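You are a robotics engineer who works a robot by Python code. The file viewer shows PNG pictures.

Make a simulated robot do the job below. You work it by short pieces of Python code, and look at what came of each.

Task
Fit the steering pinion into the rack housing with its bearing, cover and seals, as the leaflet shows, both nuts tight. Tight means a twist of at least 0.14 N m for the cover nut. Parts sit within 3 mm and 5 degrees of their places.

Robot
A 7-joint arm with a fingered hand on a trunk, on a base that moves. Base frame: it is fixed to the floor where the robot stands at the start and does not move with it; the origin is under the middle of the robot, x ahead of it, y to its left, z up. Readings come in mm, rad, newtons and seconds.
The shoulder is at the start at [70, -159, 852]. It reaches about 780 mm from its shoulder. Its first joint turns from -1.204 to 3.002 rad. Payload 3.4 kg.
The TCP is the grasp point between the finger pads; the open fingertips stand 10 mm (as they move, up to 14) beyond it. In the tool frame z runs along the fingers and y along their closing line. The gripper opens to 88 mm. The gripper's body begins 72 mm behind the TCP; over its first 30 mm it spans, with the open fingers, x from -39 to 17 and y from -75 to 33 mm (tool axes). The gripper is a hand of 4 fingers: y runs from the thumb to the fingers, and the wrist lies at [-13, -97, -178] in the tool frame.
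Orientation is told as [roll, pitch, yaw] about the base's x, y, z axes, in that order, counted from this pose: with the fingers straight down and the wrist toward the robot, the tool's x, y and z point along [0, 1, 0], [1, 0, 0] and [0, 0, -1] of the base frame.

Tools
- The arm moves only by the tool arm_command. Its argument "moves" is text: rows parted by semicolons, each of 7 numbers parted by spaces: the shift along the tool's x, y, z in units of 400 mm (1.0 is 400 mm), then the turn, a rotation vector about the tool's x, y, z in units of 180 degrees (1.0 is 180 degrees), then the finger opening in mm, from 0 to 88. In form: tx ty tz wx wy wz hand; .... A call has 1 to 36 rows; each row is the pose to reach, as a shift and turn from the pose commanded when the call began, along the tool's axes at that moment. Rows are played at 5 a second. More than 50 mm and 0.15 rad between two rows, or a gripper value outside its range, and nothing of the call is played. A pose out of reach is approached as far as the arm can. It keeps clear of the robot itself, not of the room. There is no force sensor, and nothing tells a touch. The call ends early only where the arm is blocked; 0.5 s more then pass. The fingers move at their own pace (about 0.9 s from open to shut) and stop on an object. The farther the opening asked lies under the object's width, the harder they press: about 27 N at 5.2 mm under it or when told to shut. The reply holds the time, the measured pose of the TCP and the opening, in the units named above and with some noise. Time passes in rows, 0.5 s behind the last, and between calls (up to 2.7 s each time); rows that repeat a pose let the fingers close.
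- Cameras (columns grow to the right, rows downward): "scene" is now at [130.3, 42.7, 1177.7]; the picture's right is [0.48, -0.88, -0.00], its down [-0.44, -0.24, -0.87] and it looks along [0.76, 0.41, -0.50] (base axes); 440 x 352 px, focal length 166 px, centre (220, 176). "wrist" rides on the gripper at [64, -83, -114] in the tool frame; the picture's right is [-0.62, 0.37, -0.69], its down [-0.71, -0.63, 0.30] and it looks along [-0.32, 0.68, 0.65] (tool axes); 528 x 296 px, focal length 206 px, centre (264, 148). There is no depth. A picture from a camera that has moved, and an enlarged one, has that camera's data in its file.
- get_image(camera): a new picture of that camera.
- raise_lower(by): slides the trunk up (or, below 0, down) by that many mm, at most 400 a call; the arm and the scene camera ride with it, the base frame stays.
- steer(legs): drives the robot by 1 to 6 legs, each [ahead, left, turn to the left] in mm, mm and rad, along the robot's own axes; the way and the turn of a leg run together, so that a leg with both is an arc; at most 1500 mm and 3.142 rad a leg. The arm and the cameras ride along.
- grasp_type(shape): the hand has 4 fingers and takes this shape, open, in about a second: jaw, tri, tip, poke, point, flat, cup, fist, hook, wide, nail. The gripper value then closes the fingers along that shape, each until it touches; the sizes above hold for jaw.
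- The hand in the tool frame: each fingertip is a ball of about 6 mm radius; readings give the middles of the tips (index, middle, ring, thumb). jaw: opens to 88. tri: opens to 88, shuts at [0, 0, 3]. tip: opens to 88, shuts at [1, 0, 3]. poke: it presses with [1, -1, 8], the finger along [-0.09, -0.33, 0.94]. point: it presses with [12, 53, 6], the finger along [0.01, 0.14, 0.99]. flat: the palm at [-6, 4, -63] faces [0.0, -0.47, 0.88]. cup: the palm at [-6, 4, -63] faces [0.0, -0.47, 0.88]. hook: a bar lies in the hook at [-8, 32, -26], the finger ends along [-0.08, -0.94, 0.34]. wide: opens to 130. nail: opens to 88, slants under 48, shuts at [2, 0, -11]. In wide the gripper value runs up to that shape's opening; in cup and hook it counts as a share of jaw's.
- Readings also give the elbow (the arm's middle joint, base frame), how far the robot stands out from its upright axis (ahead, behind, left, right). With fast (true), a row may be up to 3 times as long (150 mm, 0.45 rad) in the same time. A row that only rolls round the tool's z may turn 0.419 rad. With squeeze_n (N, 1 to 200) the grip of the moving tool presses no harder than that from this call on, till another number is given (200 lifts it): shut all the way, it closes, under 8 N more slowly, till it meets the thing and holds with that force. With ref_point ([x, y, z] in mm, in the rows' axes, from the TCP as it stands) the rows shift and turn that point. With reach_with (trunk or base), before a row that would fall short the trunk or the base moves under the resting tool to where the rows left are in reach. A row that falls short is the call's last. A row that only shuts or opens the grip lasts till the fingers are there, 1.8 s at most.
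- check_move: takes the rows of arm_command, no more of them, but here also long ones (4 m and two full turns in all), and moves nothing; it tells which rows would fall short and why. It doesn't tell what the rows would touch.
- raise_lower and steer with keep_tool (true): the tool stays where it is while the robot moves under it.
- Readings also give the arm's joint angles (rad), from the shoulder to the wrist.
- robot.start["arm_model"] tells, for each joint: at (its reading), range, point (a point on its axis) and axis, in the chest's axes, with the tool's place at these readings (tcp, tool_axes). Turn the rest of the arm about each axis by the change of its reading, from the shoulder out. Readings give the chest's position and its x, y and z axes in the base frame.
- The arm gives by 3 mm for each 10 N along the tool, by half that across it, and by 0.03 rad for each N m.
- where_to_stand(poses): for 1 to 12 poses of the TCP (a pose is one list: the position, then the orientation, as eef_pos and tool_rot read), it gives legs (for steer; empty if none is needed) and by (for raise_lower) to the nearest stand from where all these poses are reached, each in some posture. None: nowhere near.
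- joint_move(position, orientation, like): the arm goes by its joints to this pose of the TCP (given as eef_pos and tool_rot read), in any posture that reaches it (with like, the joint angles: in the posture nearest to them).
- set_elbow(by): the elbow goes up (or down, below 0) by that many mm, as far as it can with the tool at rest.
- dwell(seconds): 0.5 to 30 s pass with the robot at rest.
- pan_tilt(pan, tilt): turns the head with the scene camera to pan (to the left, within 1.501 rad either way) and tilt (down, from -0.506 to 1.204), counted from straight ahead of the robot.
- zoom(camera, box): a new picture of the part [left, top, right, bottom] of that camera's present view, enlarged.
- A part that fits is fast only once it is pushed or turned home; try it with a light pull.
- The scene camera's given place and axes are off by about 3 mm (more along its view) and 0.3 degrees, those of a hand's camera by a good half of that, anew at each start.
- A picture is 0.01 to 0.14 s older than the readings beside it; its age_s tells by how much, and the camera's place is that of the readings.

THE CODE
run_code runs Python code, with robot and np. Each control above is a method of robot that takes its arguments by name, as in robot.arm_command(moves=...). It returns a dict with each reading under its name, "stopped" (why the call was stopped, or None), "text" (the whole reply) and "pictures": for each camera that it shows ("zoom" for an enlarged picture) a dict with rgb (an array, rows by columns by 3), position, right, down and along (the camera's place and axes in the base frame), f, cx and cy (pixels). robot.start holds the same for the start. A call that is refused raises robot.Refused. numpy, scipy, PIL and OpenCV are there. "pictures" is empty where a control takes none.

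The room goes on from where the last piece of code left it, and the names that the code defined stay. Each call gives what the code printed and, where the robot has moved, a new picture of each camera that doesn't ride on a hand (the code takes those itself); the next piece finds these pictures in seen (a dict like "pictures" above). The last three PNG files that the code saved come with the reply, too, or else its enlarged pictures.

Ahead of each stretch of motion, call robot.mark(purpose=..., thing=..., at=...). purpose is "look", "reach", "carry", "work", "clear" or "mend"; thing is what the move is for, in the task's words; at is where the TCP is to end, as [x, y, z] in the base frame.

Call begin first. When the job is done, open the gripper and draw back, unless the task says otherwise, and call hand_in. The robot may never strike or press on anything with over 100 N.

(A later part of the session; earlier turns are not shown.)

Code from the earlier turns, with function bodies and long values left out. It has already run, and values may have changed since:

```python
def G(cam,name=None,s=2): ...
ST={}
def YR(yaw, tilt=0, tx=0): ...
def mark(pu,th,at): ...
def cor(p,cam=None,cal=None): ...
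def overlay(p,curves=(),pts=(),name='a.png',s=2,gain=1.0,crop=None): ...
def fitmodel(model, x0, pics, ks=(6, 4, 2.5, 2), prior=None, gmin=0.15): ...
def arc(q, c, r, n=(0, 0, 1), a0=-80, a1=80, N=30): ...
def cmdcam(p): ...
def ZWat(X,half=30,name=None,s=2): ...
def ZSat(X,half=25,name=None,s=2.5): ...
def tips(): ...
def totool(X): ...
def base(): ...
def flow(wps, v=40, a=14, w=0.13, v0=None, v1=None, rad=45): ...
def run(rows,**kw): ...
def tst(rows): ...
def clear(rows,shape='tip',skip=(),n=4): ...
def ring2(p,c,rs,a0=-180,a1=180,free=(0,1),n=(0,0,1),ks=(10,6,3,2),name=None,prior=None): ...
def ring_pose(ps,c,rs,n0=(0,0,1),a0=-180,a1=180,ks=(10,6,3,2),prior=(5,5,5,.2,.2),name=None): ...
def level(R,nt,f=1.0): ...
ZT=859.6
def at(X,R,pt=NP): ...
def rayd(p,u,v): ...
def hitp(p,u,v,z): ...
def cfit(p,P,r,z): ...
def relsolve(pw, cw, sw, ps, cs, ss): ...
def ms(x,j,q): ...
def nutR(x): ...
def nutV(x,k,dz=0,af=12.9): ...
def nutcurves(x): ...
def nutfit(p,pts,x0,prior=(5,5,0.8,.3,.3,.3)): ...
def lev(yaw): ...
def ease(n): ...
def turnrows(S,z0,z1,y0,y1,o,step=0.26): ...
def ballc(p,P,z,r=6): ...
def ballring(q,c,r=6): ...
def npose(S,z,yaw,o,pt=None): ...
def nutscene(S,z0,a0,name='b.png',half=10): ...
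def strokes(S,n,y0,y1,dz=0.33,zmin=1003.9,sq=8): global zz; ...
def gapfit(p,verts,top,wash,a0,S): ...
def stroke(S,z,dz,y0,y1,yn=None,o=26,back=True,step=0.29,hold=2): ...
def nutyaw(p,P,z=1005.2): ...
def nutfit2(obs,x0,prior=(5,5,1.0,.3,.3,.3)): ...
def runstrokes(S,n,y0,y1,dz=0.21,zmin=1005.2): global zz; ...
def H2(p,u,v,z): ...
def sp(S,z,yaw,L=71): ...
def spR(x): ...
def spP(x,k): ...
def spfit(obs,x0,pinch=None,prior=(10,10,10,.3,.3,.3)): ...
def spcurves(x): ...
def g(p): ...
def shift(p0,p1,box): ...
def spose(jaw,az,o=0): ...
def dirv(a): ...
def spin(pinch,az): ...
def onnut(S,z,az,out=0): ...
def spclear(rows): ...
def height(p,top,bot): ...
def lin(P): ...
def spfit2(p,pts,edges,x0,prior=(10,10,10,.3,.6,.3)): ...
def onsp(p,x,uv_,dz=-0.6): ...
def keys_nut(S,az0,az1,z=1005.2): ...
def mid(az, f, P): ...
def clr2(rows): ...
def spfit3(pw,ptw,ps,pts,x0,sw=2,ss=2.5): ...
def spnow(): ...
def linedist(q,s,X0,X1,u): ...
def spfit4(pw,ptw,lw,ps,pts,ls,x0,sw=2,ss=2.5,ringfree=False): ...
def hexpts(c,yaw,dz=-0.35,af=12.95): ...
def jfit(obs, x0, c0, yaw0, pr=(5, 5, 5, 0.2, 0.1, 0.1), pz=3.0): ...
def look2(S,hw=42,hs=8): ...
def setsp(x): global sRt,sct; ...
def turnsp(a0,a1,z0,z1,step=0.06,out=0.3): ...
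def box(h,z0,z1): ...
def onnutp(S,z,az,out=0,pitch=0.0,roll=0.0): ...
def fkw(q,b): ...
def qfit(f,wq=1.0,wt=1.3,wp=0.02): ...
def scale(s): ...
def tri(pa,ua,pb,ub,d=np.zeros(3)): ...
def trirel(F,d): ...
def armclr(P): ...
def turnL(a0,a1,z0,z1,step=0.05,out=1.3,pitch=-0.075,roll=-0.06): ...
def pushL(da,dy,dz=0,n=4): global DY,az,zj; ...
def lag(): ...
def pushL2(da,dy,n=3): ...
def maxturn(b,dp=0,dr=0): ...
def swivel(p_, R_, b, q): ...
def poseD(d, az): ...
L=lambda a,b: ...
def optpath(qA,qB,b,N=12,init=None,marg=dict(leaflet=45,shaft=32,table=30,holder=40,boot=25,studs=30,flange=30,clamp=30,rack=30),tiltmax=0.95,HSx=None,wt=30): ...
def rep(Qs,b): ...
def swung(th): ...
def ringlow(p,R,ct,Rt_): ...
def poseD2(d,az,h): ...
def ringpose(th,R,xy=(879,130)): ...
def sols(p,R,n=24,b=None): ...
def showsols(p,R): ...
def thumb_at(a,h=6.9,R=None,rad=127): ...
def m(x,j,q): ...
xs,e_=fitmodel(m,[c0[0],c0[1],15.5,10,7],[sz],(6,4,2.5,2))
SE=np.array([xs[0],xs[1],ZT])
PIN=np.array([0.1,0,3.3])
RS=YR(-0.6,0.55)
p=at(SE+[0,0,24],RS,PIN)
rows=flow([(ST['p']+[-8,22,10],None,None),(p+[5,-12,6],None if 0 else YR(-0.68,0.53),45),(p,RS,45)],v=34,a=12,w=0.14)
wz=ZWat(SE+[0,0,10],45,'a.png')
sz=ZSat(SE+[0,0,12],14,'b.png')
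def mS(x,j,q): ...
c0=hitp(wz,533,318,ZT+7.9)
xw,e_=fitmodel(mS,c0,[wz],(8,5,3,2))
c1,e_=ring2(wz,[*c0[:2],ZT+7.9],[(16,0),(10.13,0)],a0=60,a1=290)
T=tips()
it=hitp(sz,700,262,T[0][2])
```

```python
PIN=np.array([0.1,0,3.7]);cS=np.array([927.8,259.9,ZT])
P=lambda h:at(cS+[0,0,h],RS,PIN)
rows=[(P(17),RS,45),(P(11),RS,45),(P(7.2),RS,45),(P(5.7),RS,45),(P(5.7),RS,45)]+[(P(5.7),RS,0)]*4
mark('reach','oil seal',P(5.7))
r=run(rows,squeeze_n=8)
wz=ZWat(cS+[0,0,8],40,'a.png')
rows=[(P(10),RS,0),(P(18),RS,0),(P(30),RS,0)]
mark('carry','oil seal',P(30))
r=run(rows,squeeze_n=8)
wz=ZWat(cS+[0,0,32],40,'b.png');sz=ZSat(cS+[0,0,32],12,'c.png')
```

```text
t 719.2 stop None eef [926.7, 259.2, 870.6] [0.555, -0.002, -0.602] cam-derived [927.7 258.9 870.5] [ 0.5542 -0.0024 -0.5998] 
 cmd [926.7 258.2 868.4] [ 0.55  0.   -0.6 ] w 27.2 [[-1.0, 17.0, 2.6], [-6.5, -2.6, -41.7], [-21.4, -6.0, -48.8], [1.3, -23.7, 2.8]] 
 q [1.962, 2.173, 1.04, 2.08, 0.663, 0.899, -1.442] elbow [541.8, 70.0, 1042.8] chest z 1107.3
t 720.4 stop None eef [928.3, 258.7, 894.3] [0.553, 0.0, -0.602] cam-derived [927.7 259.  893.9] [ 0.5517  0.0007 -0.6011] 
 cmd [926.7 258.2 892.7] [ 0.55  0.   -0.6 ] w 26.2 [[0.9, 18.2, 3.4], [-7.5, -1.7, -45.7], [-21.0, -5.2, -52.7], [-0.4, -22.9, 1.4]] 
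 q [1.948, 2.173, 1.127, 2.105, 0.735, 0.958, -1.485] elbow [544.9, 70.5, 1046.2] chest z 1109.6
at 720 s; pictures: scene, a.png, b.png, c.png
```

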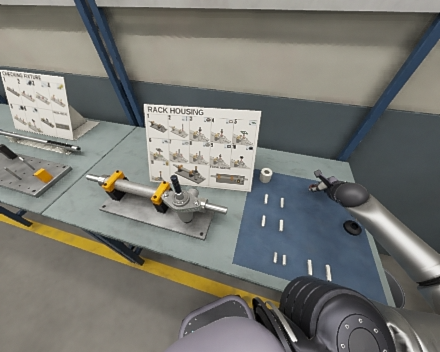

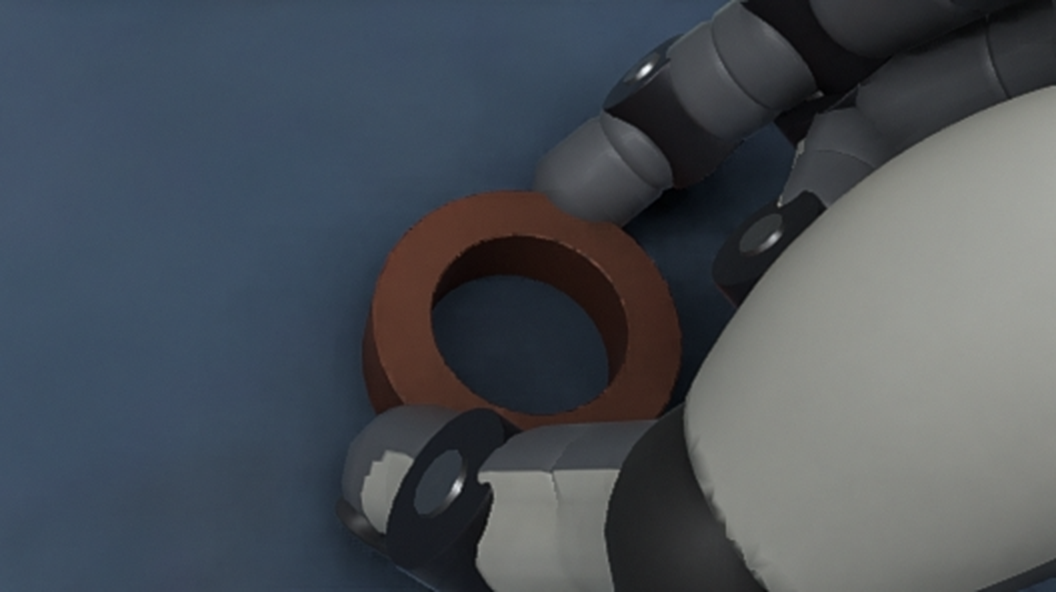

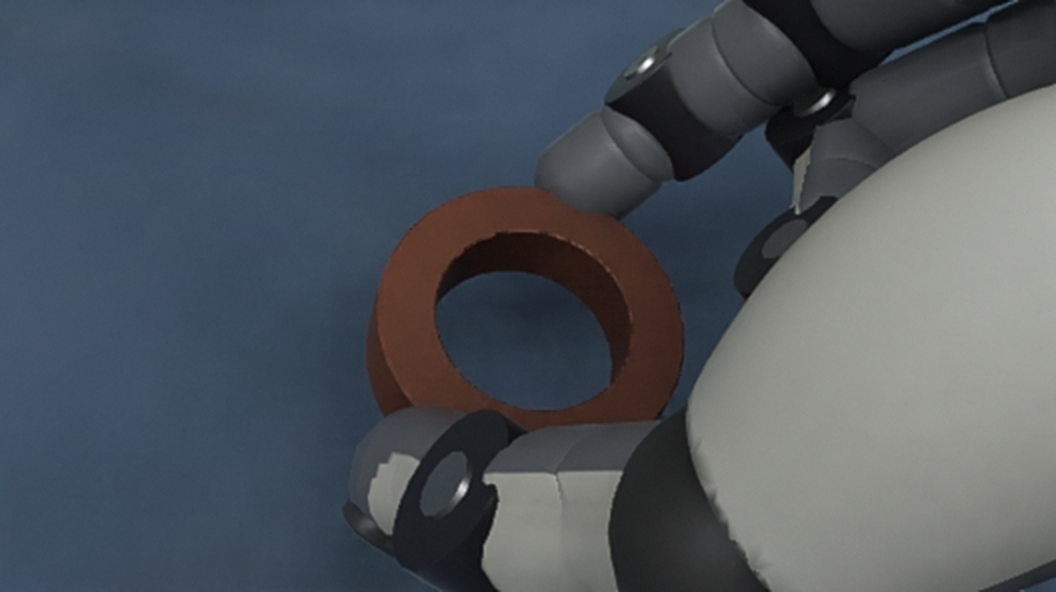

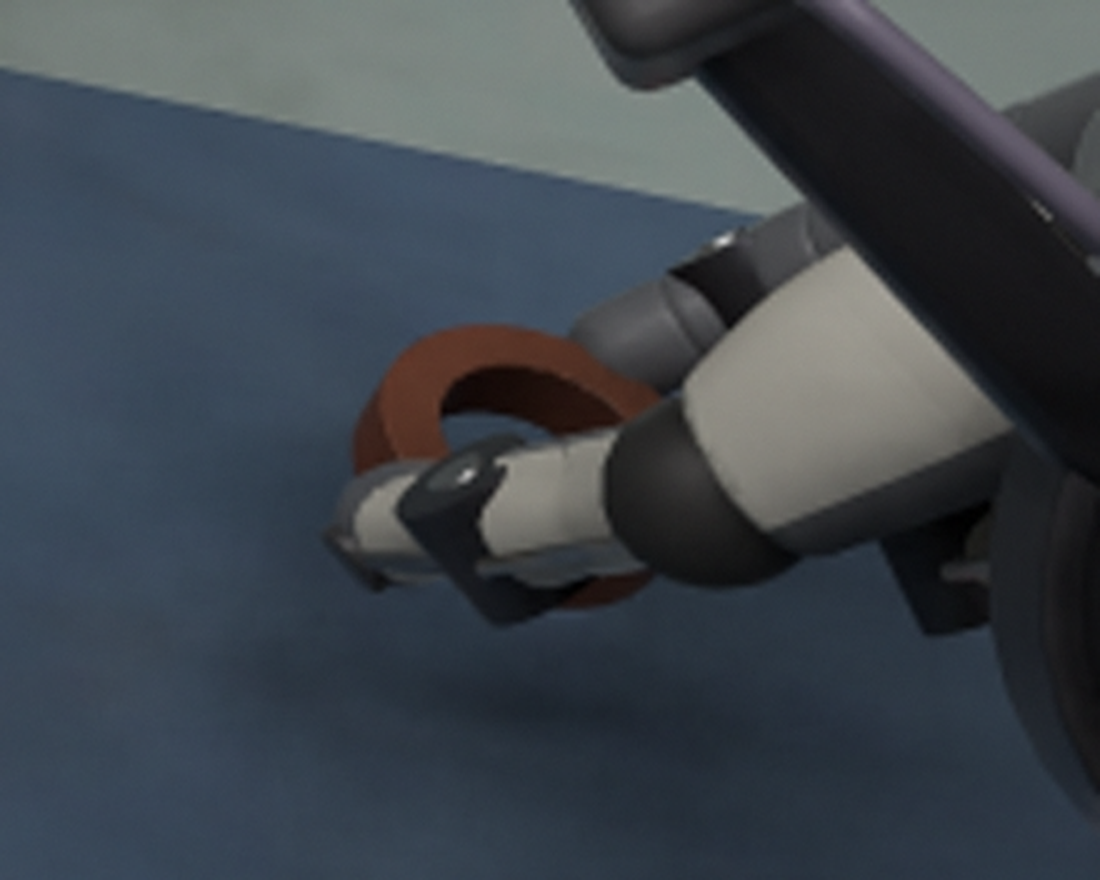

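```python
RSS=[(16.0,0,65,285),(10.13,0,0,360),(10.13,-7.9,115,245),(16,-7.9,-75,-50)]
cs_,ns_,e_=ring_pose([wz],cS+[0,0,32.5],RSS[:3],name='a.png');print(cs_.round(2),ns_.round(3),e_)
sc_t=totool(cs_);sn_t=ns_@ST['R'];print(sc_t.round(2),sn_t.round(3))
C0=np.array([650.5,668.7,0])
for yaw in (0.45,0.55,0.7):
    R=level(YR(yaw,0.55),sn_t);pT=at(C0+[0,0,1098+8+14],R,sc_t)
    Rm=level(YR(yaw-0.3,0.55),sn_t)
    rows=flow([(ST['p']+[-30,30,90],None,None),(pT+[40,-110,8],Rm,None),(pT,R,None)],v=40,a=12,w=0.13,rad=60)
    dn=[(pT-[0,0,k],R,21*0) for k in (20,40,60,80,100)]
    print(yaw,len(rows),tst(rows+dn),clear([(p_,R_,30) for p_,R_,o in rows+dn],'tip',n=3))
```

```text
[925.56 259.53 891.08] [0.001 0.005 1.   ] 0.2158758166420284
[-0.47 -1.64  1.62] [ 0.527 -0.002 -0.85 ]
0.45 18 would fall short: row 8.. (row 8: joint 4 at its end (1 is at the shoulder); short by 30.0 mm and 0.052 rad; another posture of the arm reac [(2.4, 'shaft', 'ttip', 22), (23.1, 'flange', 'itip', 22), (23.1, 'studs', 'ring', 22)]
0.55 18 would fall short: row 8.. (row 8: joint 4 at its end (1 is at the shoulder); short by 20.0 mm and 0.035 rad; another posture of the arm reac [(2.4, 'shaft', 'ttip', 22), (23.1, 'flange', 'itip', 22), (24.8, 'studs', 'ring', 22)]
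0.7 18 would fall short: row 9.. (row 9: joint 4 at its end (1 is at the shoulder); short by 30.0 mm and 0.07 rad; another posture of the arm reach [(2.3, 'shaft', 'ttip', 22), (23.1, 'flange', 'itip', 22), (26.8, 'studs', 'tip_', 22)]
at 720 s; pictures: scene, a.png
```

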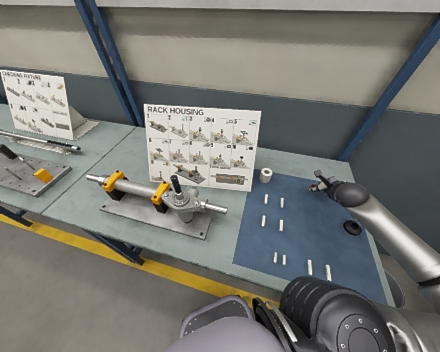

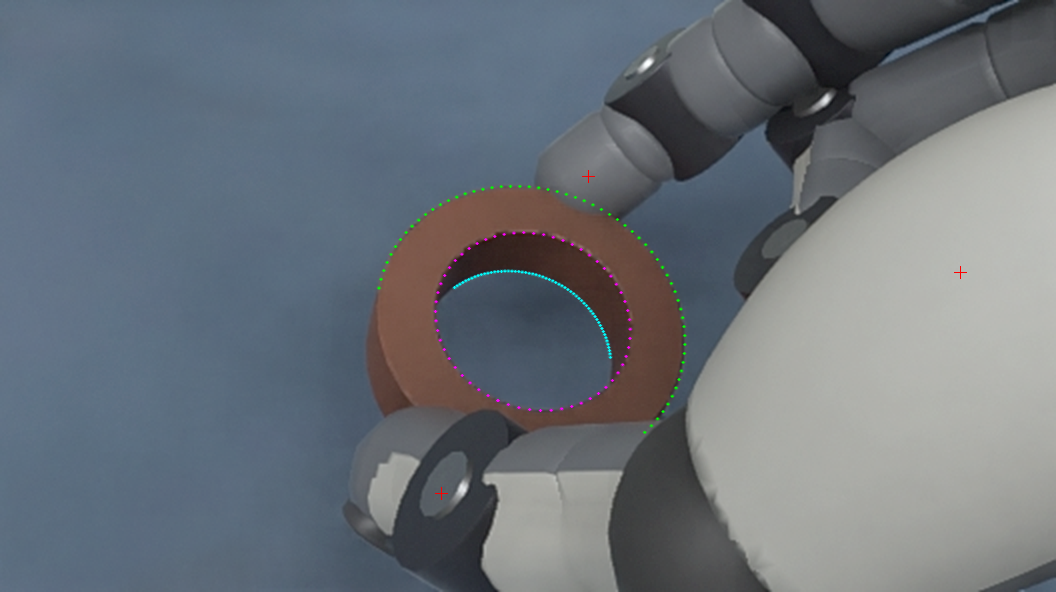

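```python
SH=fkw(np.array(ST['r']['joint angles']),base())[2][1];print(SH.round())
WR=np.array([-13,-97,-178.])
def wd(rows): return round(min(np.linalg.norm(p_+R_@WR-SH) for p_,R_,o in rows))
def carry(pT,R,yaw,nt,up=70):
    return flow([(ST['p']+[-12,25,up],None,None),([815,520,pT[2]-10],level(YR(yaw-0.45,0.55),nt),None),(pT+[45,-12,4],R,None),(pT,R,None)],v=40,a=12,w=0.13,rad=70)
for yaw in (0.55,0.65):
    R=level(YR(yaw,0.55),sn_t);pT=at(C0+[0,0,1098+8+14],R,sc_t)
    rows=carry(pT,R,yaw,sn_t)
    dn=[(pT-[0,0,k],R,0) for k in (20,40,60,80,100,108)]
    print(yaw,len(rows),wd(rows),wd(dn),tst(rows+dn),clear([(p_,R_,30) for p_,R_,o in rows],'tip',n=3))
```

```text
[ 480.  334. 1110.]
0.55 18 275 247 every row is in reach [(16.0, 'shaft', 'ttip', 16), (37.1, 'table', 'itip', 0), (96.6, 'leaflet', 'itip', 8)]
0.65 18 279 254 every row is in reach [(16.3, 'shaft', 'ttip', 16), (37.1, 'table', 'itip', 0), (95.9, 'leaflet', 'itip', 7)]
at 720 s; pictures: scene
```

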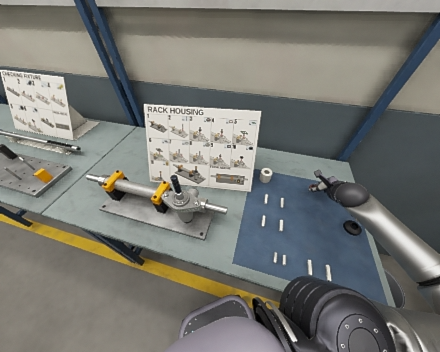

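```python
yaw=0.62;RT=level(YR(yaw,0.55),sn_t);pT=at(C0+[0,0,1098+8+12],RT,sc_t)
rows=carry(pT,RT,yaw,sn_t)
mark('carry','oil seal',pT)
r=run(rows,squeeze_n=8)
wz=ZWat(C0+[0,0,1108],42,'a.png');sz=ZSat(C0+[0,0,1105],14,'b.png')
```

```text
t 724.5 stop None eef [652.0, 668.3, 1120.3] [0.555, 0.004, 0.624] cam-derived [ 650.7  669.  1120.4] [0.5525 0.006  0.6223] 
 cmd [ 652.1  669.3 1119.6] [0.555  0.0024 0.62  ] w 23.7 [[0.6, 16.5, 4.1], [-7.0, -2.2, -46.6], [-20.1, -4.2, -53.8], [0.8, -22.0, 2.7]] 
 q [2.133, 1.005, 1.585, 2.276, 1.525, 1.161, -1.48] elbow [735.4, 259.9, 1199.9] chest z 1107.8
at 724 s; pictures: scene, a.png, b.png
```

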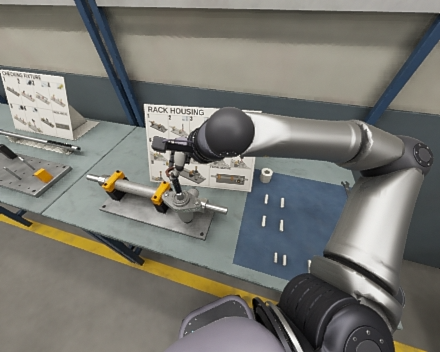

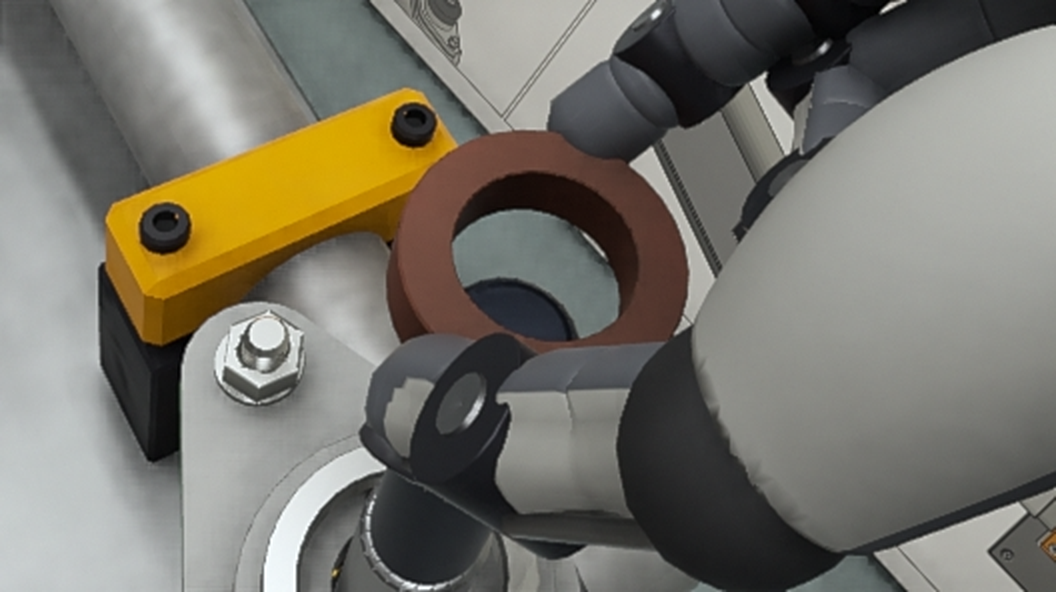

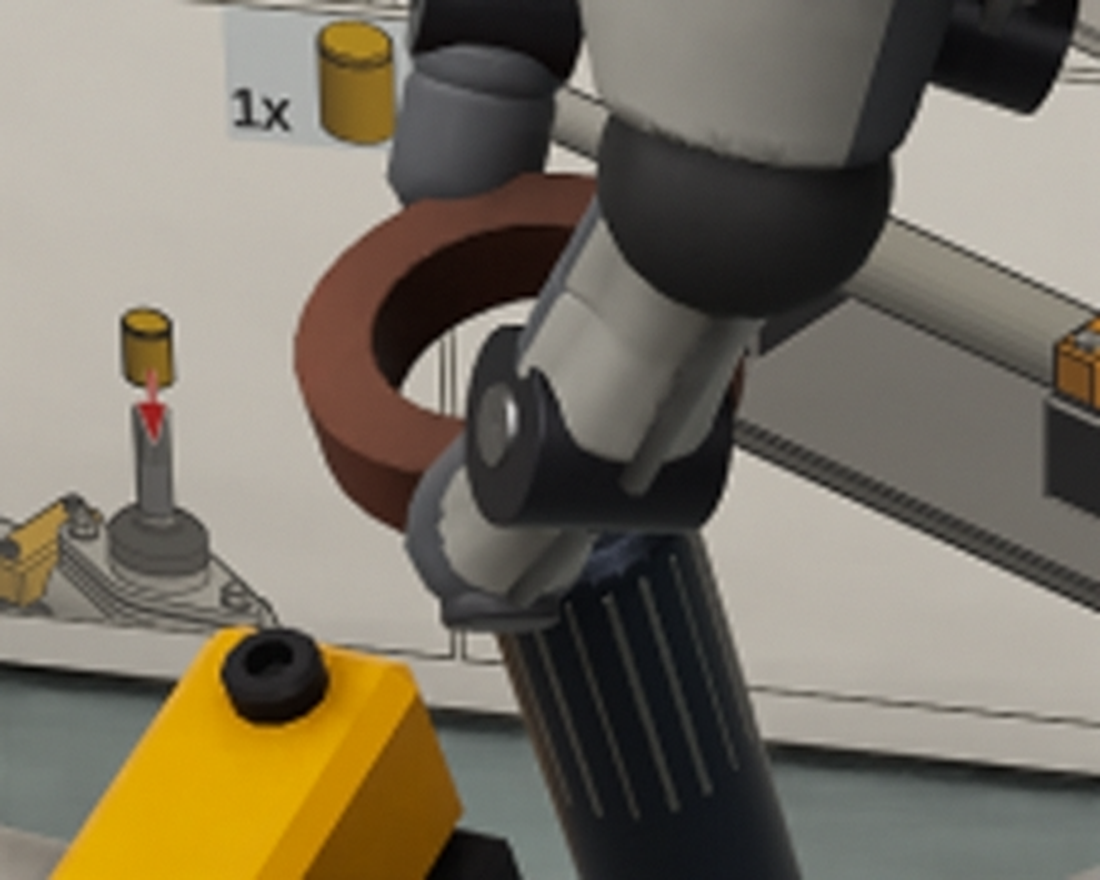

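```python
c_pred=ST['p']+ST['R']@sc_t
cw,nw,e_=ring_pose([wz],c_pred,[(16.0,0,65,285),(10.13,0,25,335),(10.13,-7.9,115,245)],name='a.png');print('wrist seal',cw.round(2),nw.round(3),e_,totool(cw).round(2))
tw,e1=cfit(wz,[(470,291),(495,281),(520,279),(545,289),(566,309),(577,335)],8.45,1097);print('wrist shaft top',tw.round(2),e1)
jw_,e1=cfit(wz,[(362,515),(366,545),(385,574),(415,589),(450,588)],10,1035);print('wrist journal',jw_.round(2),e1)
bw,e1=cfit(wz,[(262,580),(266,540),(285,500),(320,467),(355,449)],20.5,1012.5);print('wrist boss',bw.round(2),e1)
cs2,e1=cfit(sz,[(295,365),(305,315),(345,262),(400,215),(545,173),(590,178),(745,365)],16,cw[2]);print('scene seal',cs2.round(2),e1)
cs3,e1=cfit(sz,[(372,335),(395,288),(450,245),(520,226),(570,226),(400,400),(460,420)],10.13,cw[2]);print('scene seal in',cs3.round(2),e1)
def axis_from_edges(p,L,Rr,c0):
    # vertical cylinder: offset across the view, from points on its two outlines
    q=cor(p);o=q['position'];v=(c0-o)[:2];dist=np.linalg.norm(v);v/=dist;n=np.array([-v[1],v[0]])
    f=lambda P:np.mean([np.arctan2(rayd(p,*u_)[1][:2]@n,rayd(p,*u_)[1][:2]@v) for u_ in P])
    a,b_=f(L),f(Rr);return np.r_[o[:2]+dist*(v*np.cos((a+b_)/2)+n*np.sin((a+b_)/2)),0],dist*np.sin((a-b_)/2),n
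ax,rr,nn=axis_from_edges(sz,[(500,645),(540,765),(575,872)],[(702,545),(752,715),(798,872)],C0+[0,0,1080]);print('scene axis',ax.round(2),rr.round(2),nn.round(2),'seal-axis across',((cs3-ax)[:2]@nn).round(2),((cs2-ax)[:2]@nn).round(2))
print('wrist seal-shaft',(cw-tw).round(2),'across',((cw-tw)[:2]@nn).round(2))
```

```text
wrist seal [ 650.56  668.75 1117.45] [ 0.007 -0.001  1.   ] 0.2431079998295777 [-0.75 -1.55  2.09]
wrist shaft top [ 650.51  668.07 1097.  ] 0.27
wrist journal [ 651.32  669.21 1035.  ] 0.08
wrist boss [ 649.45  670.73 1012.5 ] 0.13
scene seal [ 651.    668.49 1117.45] 1.88
scene seal in [ 651.15  669.58 1117.45] 0.25
scene axis [650.49 668.71   0.  ] 8.64 [-0.68  0.74] seal-axis across 0.19 -0.51
wrist seal-shaft [ 0.06  0.68 20.45] across 0.46
at 724 s; pictures: a.png
```

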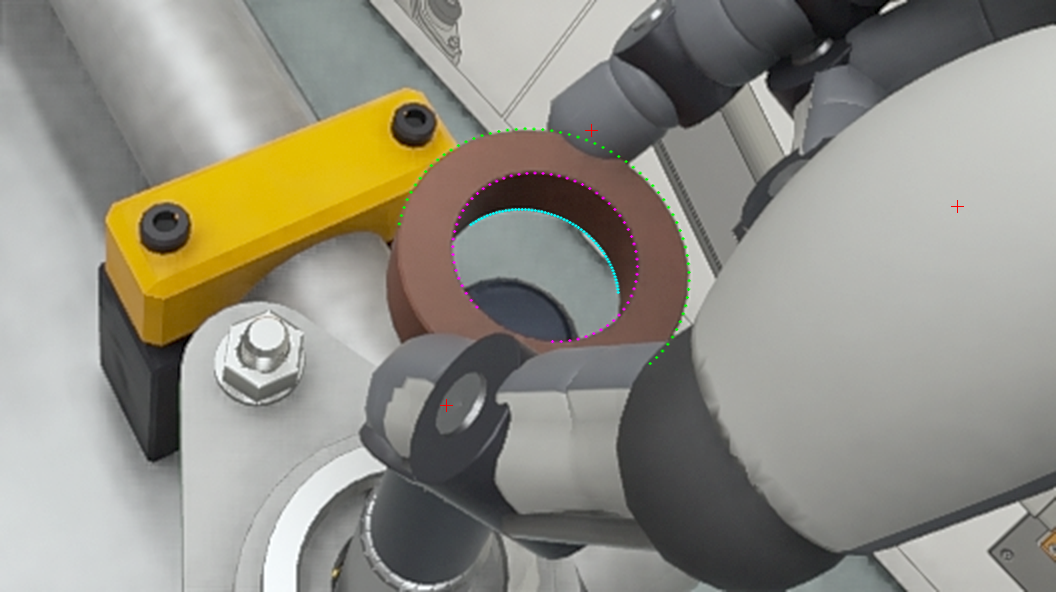

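```python
sc_t=totool(cw);ax0=np.array([650.55,668.4,0])
PS=lambda z,ax=None:at((ax0 if ax is None else ax)+[0,0,z+7.9],RT,sc_t)   # z: height of the seal's underside
rows=[(PS(z),RT,0) for z in (1105,1099,1092,1081,1067,1054,1045,1041)]
mark('carry','oil seal',PS(1013))
r=run(rows,squeeze_n=8)
wz=ZWat(C0+[0,0,1035],42,'a.png');sz=ZSat(C0+[0,0,1035],14,'b.png')
```

```text
t 726.7 stop None eef [653.3, 669.0, 1050.8] [0.555, 0.004, 0.624] cam-derived [ 652.7  668.5 1050.6] [0.556  0.0051 0.6236] 
 cmd [ 652.1  668.9 1051.1] [0.555  0.0024 0.62  ] w 23.7 [[0.6, 16.5, 4.1], [-6.9, -2.5, -45.2], [-20.8, -4.8, -51.7], [0.8, -22.0, 2.7]] 
 q [2.023, 1.052, 1.459, 2.398, 1.285, 1.058, -1.375] elbow [736.8, 253.4, 1178.5] chest z 1107.8
at 727 s; pictures: scene, a.png, b.png
```

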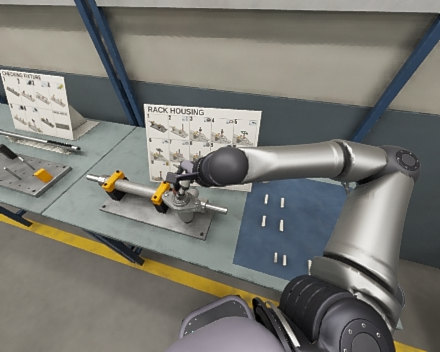

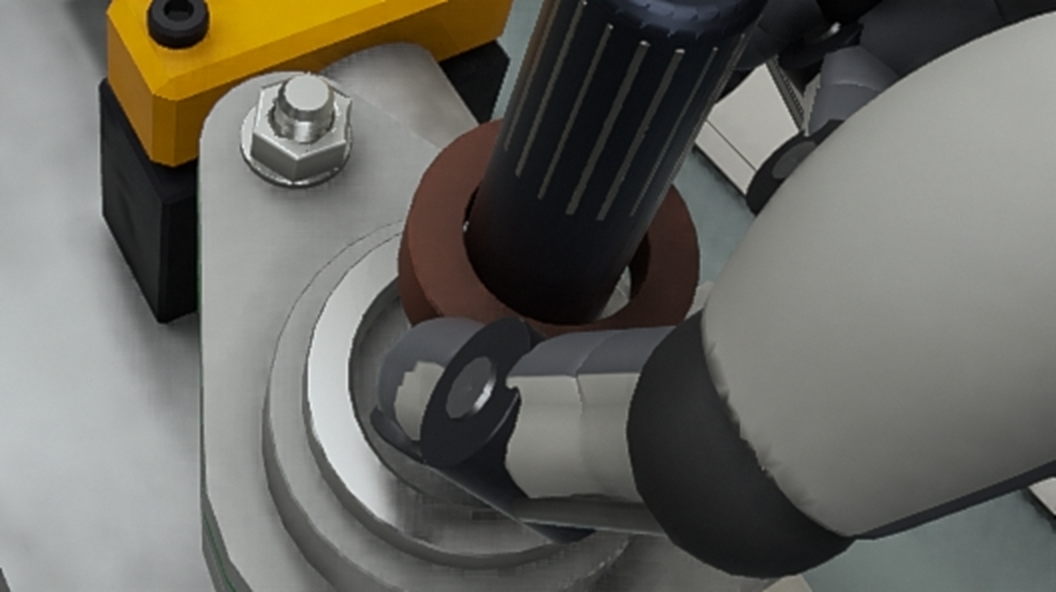

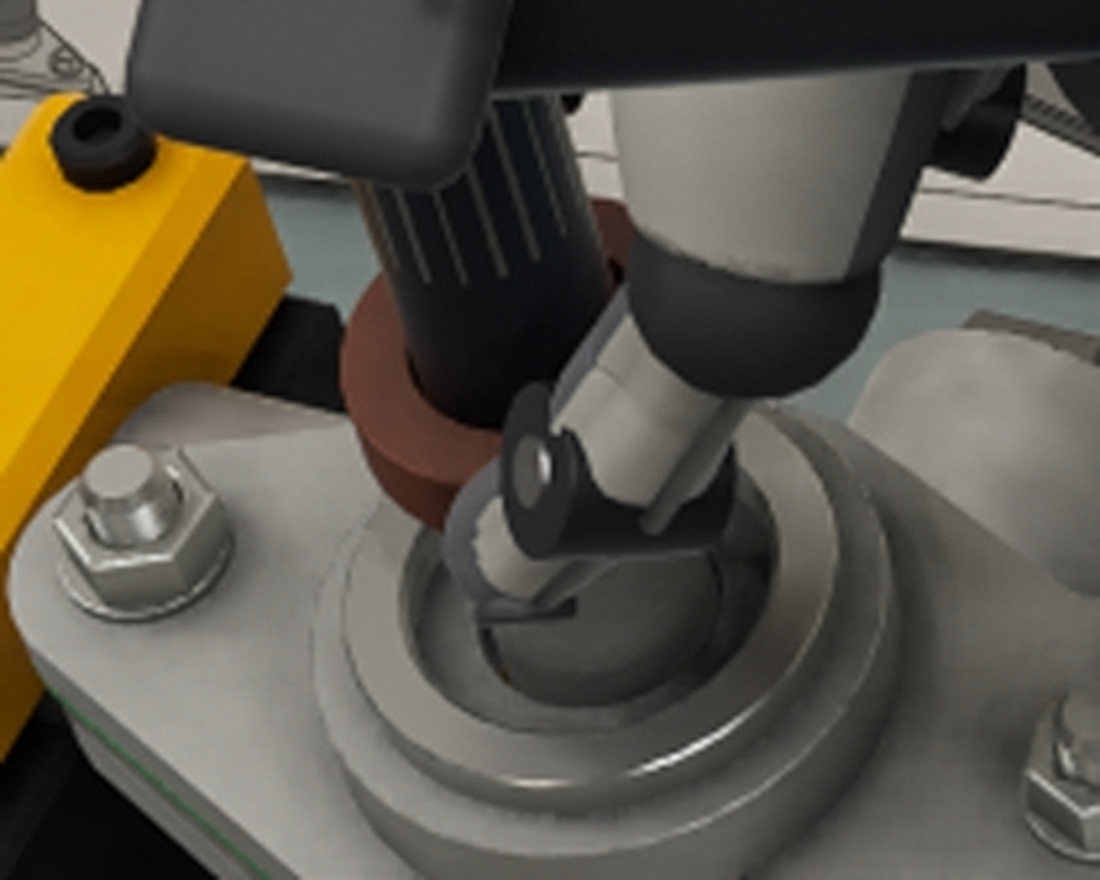

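```python
c_pred=ST['p']+ST['R']@sc_t;print('pred',c_pred.round(2))
c1,e1=cfit(wz,[(500,121),(450,143),(415,193),(410,245),(430,295),(675,188),(697,240),(695,285)],16,c_pred[2]);print('wrist seal out',c1.round(2),e1)
c2,e1=cfit(wz,[(478,186),(464,220),(470,262),(500,300),(545,320),(590,320),(625,304),(646,272),(649,238)],10.13,c_pred[2]);print('wrist seal in',c2.round(2),e1)
ax,rr,nn=axis_from_edges(wz,[(537,20),(500,135),(477,200)],[(745,50),(697,140),(655,215)],C0+[0,0,1070]);print('wrist axis',ax.round(2),rr.round(2),nn.round(2),'seal-axis across',((c2-ax)[:2]@nn).round(2),((c1-ax)[:2]@nn).round(2))
A1=(nn,(c2-ax)[:2]@nn)
def mB(x,j,q):
    c_=np.array(x[:3]);return [arc(q,c_,x[3],a0=-110,a1=-25),arc(q,c_-[0,0,0.5],x[4],a0=-105,a1=25),arc(q,c_-[0,0,5.5],x[5],a0=-105,a1=-5)]
xb,e_=fitmodel(lambda x,j,q:mB([x[0],x[1],1012.5,*x[2:]],j,q),[650,669.5,16,20.8,25.3],[wz],(8,5,3,2));print('wrist boss',xb.round(2),e_)
overlay(wz,mB([xb[0],xb[1],1012.5,*xb[2:]],0,cor(wz)),name='a.png')
c3_,e1=cfit(sz,[(385,275),(352,312),(341,365),(362,430),(420,475),(470,485),(600,199),(628,206)],16,c_pred[2]);print('scene seal out',c3_.round(2),e1)
c4,e1=cfit(sz,[(407,345),(415,385),(450,415),(495,428),(610,258),(622,265)],10.13,c_pred[2]);print('scene seal in',c4.round(2),e1)
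ax,rr,nn=axis_from_edges(sz,[(358,190),(385,275),(405,335)],[(562,105),(585,180),(612,275)],C0+[0,0,1070]);print('scene axis',ax.round(2),rr.round(2),nn.round(2),'seal-axis across',((c4-ax)[:2]@nn).round(2),((c3_-ax)[:2]@nn).round(2))
def mB2(x,j,q):
    c_=np.array([x[0],x[1],1012.5]);return [arc(q,c_,x[2],a0=-110,a1=110),arc(q,c_-[0,0,0.5],x[3],a0=-100,a1=110),arc(q,c_-[0,0,x[5]],x[4],a0=-90,a1=100),arc(q,c_-[0,0,x[6]],x[2],a0=-125,a1=-95,N=12),arc(q,c_-[0,0,x[6]],x[2],a0=95,a1=125,N=12)]
xb2,e_=fitmodel(mB2,[650.5,668.7,16,20.8,25.3,5.5,6.5],[sz],(6,4,3,2));print('scene boss',xb2.round(2),e_)
overlay(sz,mB2(xb2,0,cor(sz)),name='b.png',s=2.5,gain=1.3)
```

```text
pred [ 650.55  668.4  1048.9 ]
wrist seal out [ 650.68  668.3  1048.9 ] 0.58
wrist seal in [ 650.91  668.61 1048.9 ] 0.15
wrist axis [650.32 668.92   0.  ] 8.87 [-0.64  0.77] seal-axis across -0.61 -0.71
wrist boss [650.15 669.65  17.07  21.9   25.98] 0.1943026064641175
scene seal out [ 651.38  667.91 1048.9 ] 0.68
scene seal in [ 651.85  668.86 1048.9 ] 0.21
scene axis [650.63 668.56   0.  ] 8.73 [-0.68  0.74] seal-axis across -0.61 -0.98
scene boss [651.48 669.99  17.02  22.05  26.03   5.51   6.33] 0.2512642641544708
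at 727 s; pictures: a.png, b.png
```

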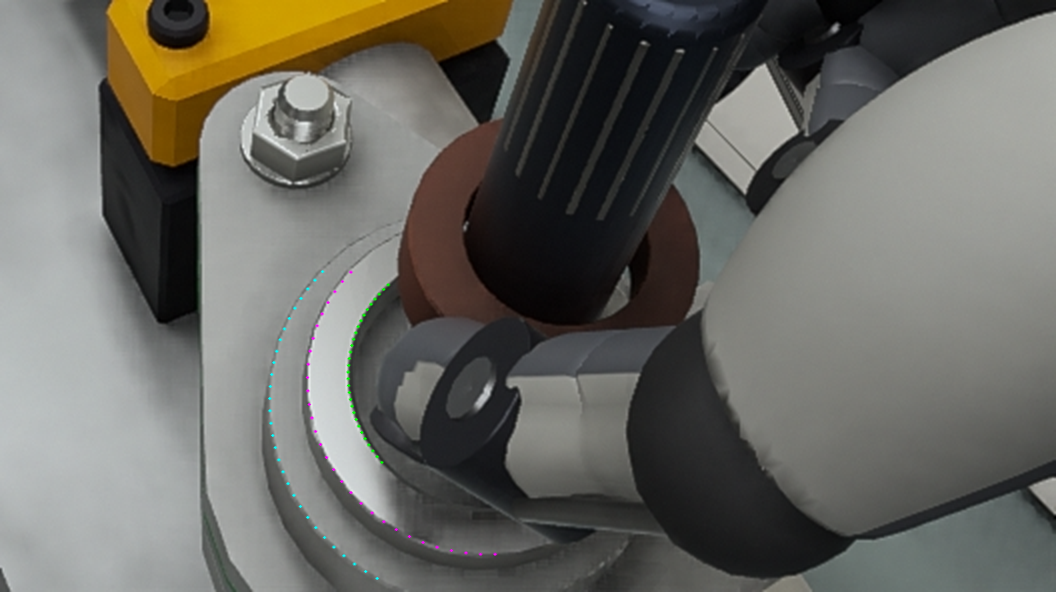

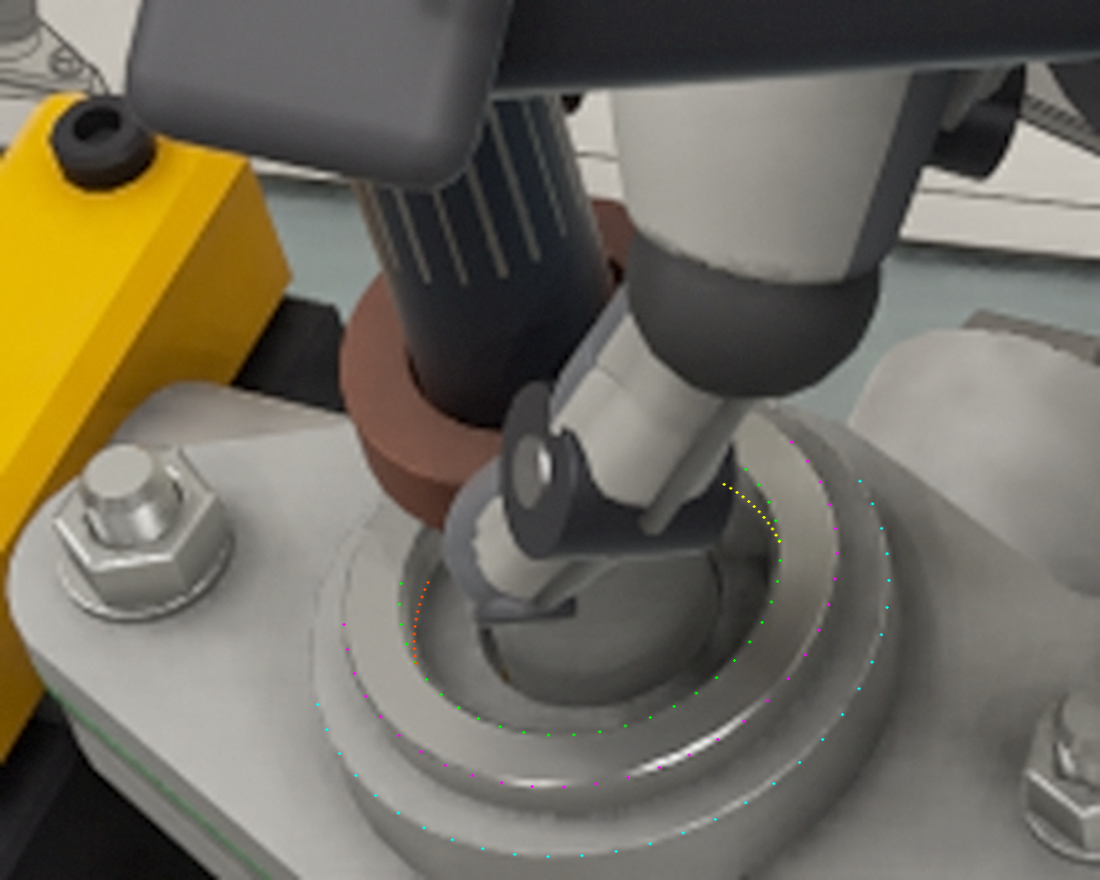

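```python
ax0=np.array([650.3,669.1,0])
rows=[(PS(z),RT,0) for z in (1039,1036,1033,1029,1023,1017,1013.5,1011.5,1011)]
r=run(rows,squeeze_n=8)
wz=ZWat(C0+[0,0,1016],42,'a.png');sz=ZSat(C0+[0,0,1016],14,'b.png')
```

```text
t 729.1 stop None eef [653.3, 669.9, 1024.6] [0.558, 0.002, 0.624] cam-derived [ 651.4  667.7 1023.7] [0.5545 0.0046 0.6224] 
 cmd [ 651.8  669.6 1021.1] [0.555  0.0024 0.62  ] w 22.3 [[0.8, 13.0, 3.3], [-6.9, -1.8, -46.6], [-20.9, -4.3, -54.2], [1.9, -18.6, 2.5]] 
 q [1.974, 1.056, 1.407, 2.424, 1.171, 1.023, -1.328] elbow [744.5, 253.7, 1164.5] chest z 1109.0
at 730 s; pictures: scene, a.png, b.png
```

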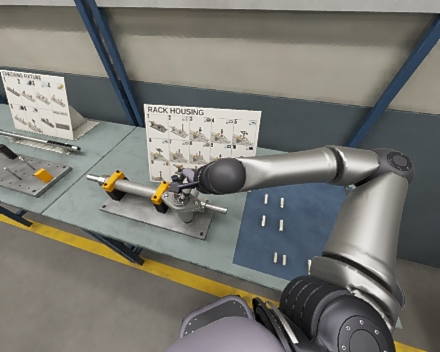

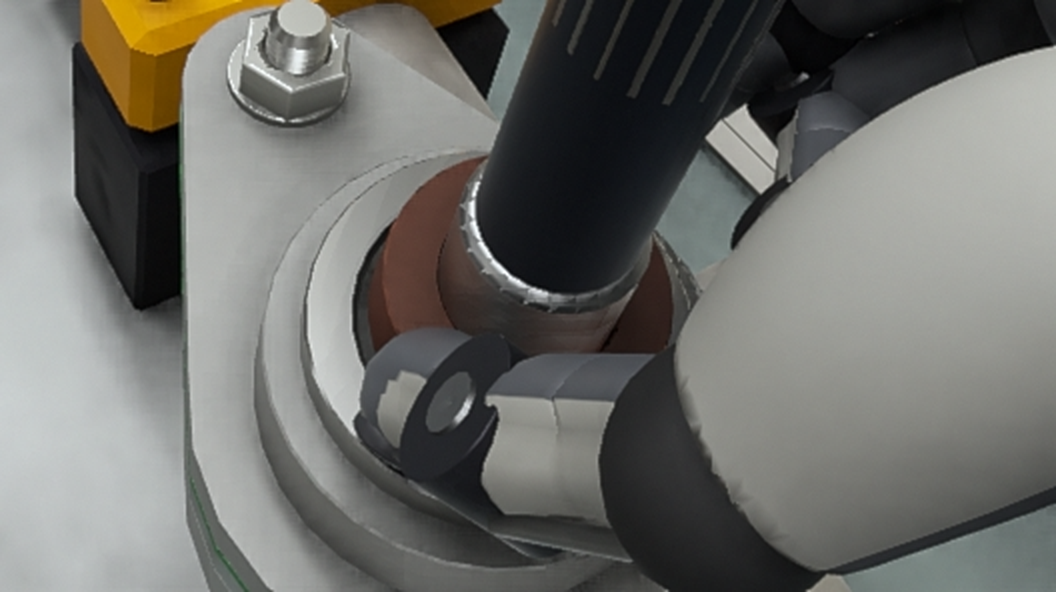

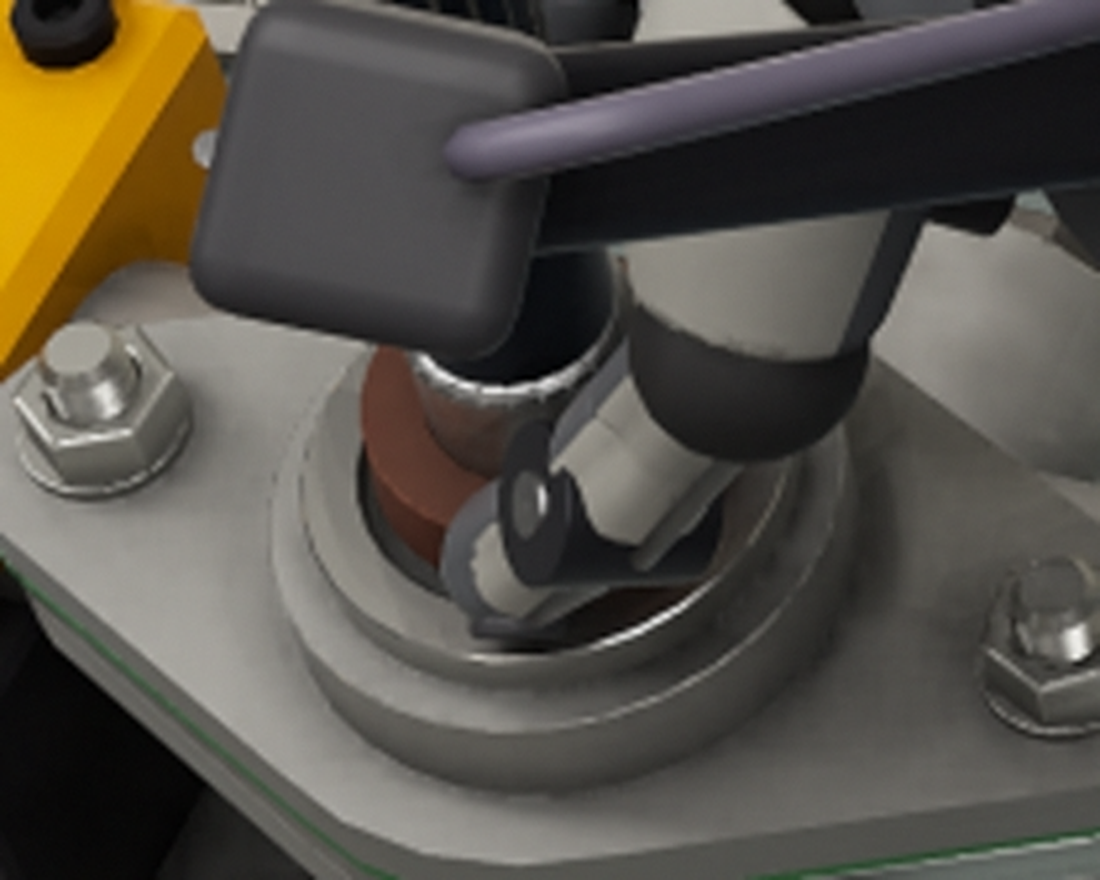

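```python
def sealh(p,wide=True,name='a.png',z0=1019,a=(-125,-50),ab=(-110,-15)):
    def m(x,j,q):
        c_=np.array([x[0],x[1],1012.5]);return [arc(q,c_,17.03,a0=a[0],a1=a[1]),arc(q,c_-[0,0,0.5],22,a0=ab[0],a1=ab[1]),arc(q,c_-[0,0,5.5],26,a0=-120,a1=10),arc(q,np.array([x[0],x[1],x[2]]),16,a0=a[0]-25,a1=a[1]-5),arc(q,np.array([x[0],x[1],x[2]]),10.13,a0=-100,a1=-45)]
    x,e_=fitmodel(m,[650.5,669.7,z0],[p],(8,5,3,2));overlay(p,m(x,0,cor(p)),tips(),name=name,s=2 if p['rgb'].shape[1]==528 else 2.5,gain=1.3);return x.round(2),round(e_,2)
print(cfit(wz,[(385,228),(362,265),(353,310),(358,355)],17.03,1012.5),cfit(wz,[(305,290),(305,350),(325,415),(370,475),(430,518),(345,205)],22,1012))
for z in (1017,1018,1019,1020,1021): print(z,cfit(wz,[(485,157),(440,172),(405,205),(385,250),(384,300),(398,335),(660,260),(671,300),(670,335)],16,z),cfit(sz,[(378,348),(362,390),(368,440),(395,485),(440,520)],16,z)[0].round(2))
print(cfit(sz,[(360,470),(365,520),(395,565),(440,595)],17.03,1012.5),cfit(sz,[(302,480),(320,555),(385,620),(480,657),(600,648),(690,600),(760,530),(785,470)],22,1012))
print(tips().round(1))
```

```text
(array([ 648.91810013,  668.76497689, 1012.5       ]), np.float64(0.09)) (array([ 648.03429211,  668.03169401, 1012.        ]), np.float64(0.72))
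1017 (array([ 651.21608543,  670.05049204, 1017.        ]), np.float64(0.49)) [ 655.41  671.83 1017.  ]
1018 (array([ 650.72341524,  669.58573631, 1018.        ]), np.float64(0.5)) [ 654.88  671.28 1018.  ]
1019 (array([ 650.22880559,  669.1182697 , 1019.        ]), np.float64(0.61)) [ 654.35  670.73 1019.  ]
1020 (array([ 649.7320704 ,  668.64783644, 1020.        ]), np.float64(0.73)) [ 653.82  670.18 1020.  ]
1021 (array([ 649.2329954,  668.1741397, 1021.       ]), np.float64(0.84)) [ 653.29  669.63 1021.  ]
(array([ 651.53469102,  669.80811537, 1012.5       ]), np.float64(0.08)) (array([ 651.92109691,  670.10783567, 1012.        ]), np.float64(0.44))
[[ 661.   679.1 1018.7]
 [ 668.1  643.9 1057. ]
 [ 675.3  629.5 1056.1]
 [ 635.   661.2 1020. ]]
at 730 s; pictures: none, as the robot has not moved
```

```python
RP=YR(0.62,0.55);PIN=np.array([0.2,0,3.5]);axp=np.array([650.1,669.1,0])
PP=lambda z,ax=None:at((axp if ax is None else ax)+[0,0,z+6],RP,PIN)    # z: height of the fingertips' undersides
print(PP(1013.3).round(1),ST['p'].round(1))
rows=[(ST['p']+[0,0,2.5],RT,27),(PP(1018),RP,30),(PP(1022.5),RP,29),(PP(1023),RP,21.5),(PP(1022.5),RP,21.5)]
mark('work','oil seal',PP(1006))
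r=run(rows,squeeze_n=27)
wz=ZWat(C0+[0,0,1016],42,'a.png');sz=ZSat(C0+[0,0,1016],14,'b.png');print(tips().round(1))
```

```text
[ 651.3  667.5 1022.2] [ 651.8  669.6 1021.1]
t 732.7 stop None eef [652.2, 667.8, 1028.9] [0.55, 0.001, 0.623] cam-derived [ 650.8  668.3 1029.8] [ 0.5515 -0.0001  0.6242] 
 cmd [ 651.3  667.5 1031.4] [0.55 0.   0.62] w 19.3 [[0.3, 17.1, 4.1], [-6.5, -2.2, -41.9], [-20.9, -5.9, -47.0], [0.1, -17.2, 3.1]] 
 q [1.993, 1.061, 1.414, 2.431, 1.196, 1.035, -1.335] elbow [740.9, 255.0, 1171.1] chest z 1108.8
[[ 663.8  679.4 1028. ]
 [ 665.4  643.9 1063.7]
 [ 671.1  629.5 1060.5]
 [ 636.3  658.9 1028.8]]
at 733 s; pictures: scene, a.png, b.png
```

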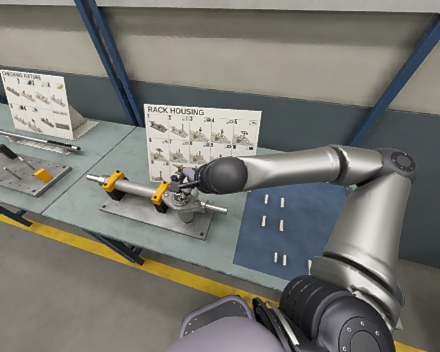

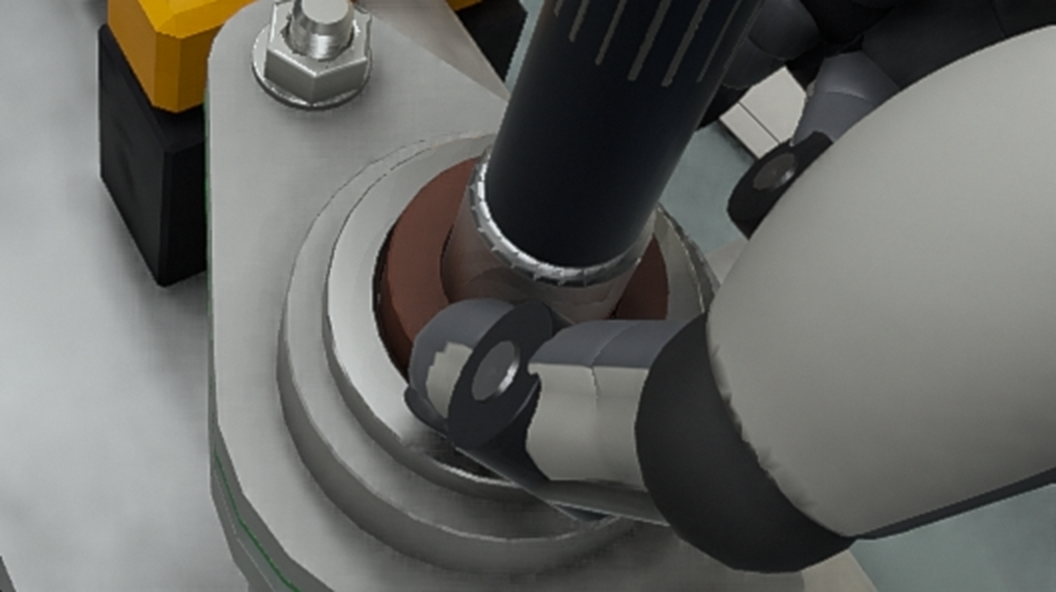

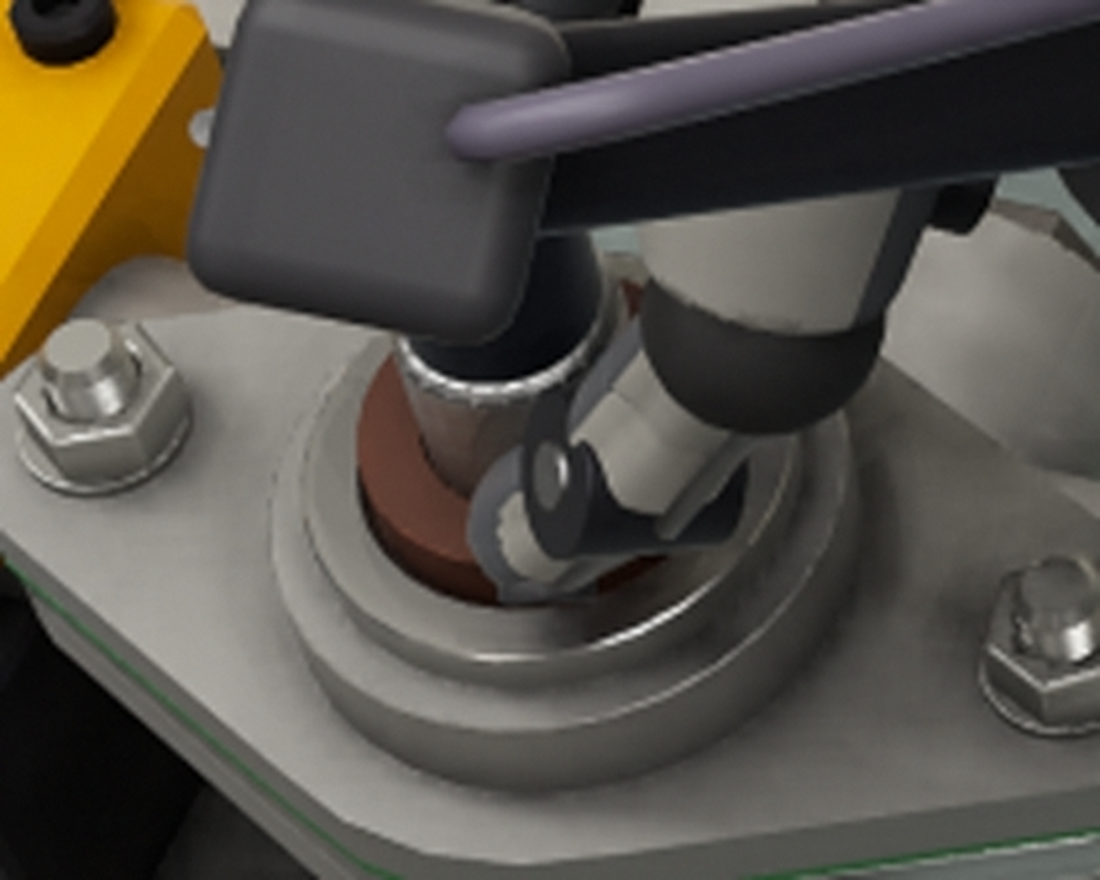

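```python
def mS2(x,j,q):
    c_=np.array([x[0],x[1],1012.5]);c2=np.array([x[0],x[1],x[2]])
    return [arc(q,c_,17.03,a0=-85,a1=-20),arc(q,c_-[0,0,0.5],22,a0=-110,a1=110),arc(q,c_-[0,0,5.5],26,a0=-110,a1=110),arc(q,c2,16,a0=-130,a1=-30)]
x,e_=fitmodel(mS2,[651.5,670,1017.3],[sz],(6,4,3,2));print('scene',x.round(2),e_);overlay(sz,mS2(x,0,cor(sz)),name='b.png',s=2.5,gain=1.3)
def mW2(x,j,q):
    c_=np.array([x[0],x[1],x[3]]);c2=np.array([x[0],x[1],x[3]+x[2]])
    return [arc(q,c_,17.03,a0=-95,a1=-40),arc(q,c_-[0,0,0.5],22,a0=-130,a1=-5),arc(q,c_-[0,0,5.5],26,a0=-140,a1=15),arc(q,c2,16,a0=-150,a1=-50),arc(q,c2,16,a0=75,a1=110)]
x,e_=fitmodel(mW2,[650.3,669.5,4.8,1013.5],[wz],(8,5,3,2));print('wrist',x.round(2),e_);overlay(wz,mW2(x,0,cor(wz)),tips(),name='a.png',gain=1.3)
ax,rr,nn=axis_from_edges(wz,[(538,20),(497,135),(455,225)],[(745,45),(660,195),(630,285)],C0+[0,0,1050]);print(ax.round(2),nn.round(2),((tips()[0]+tips()[3])/2-ax)[:2]@nn)
```

```text
scene [ 651.43  669.95 1017.82] 0.2564163151139958
wrist [ 650.22  669.36    5.59 1015.09] 0.24105095091776718
[650.14 669.14   0.  ] [-0.64  0.77] 0.04695013246457177
at 733 s; pictures: b.png, a.png
```

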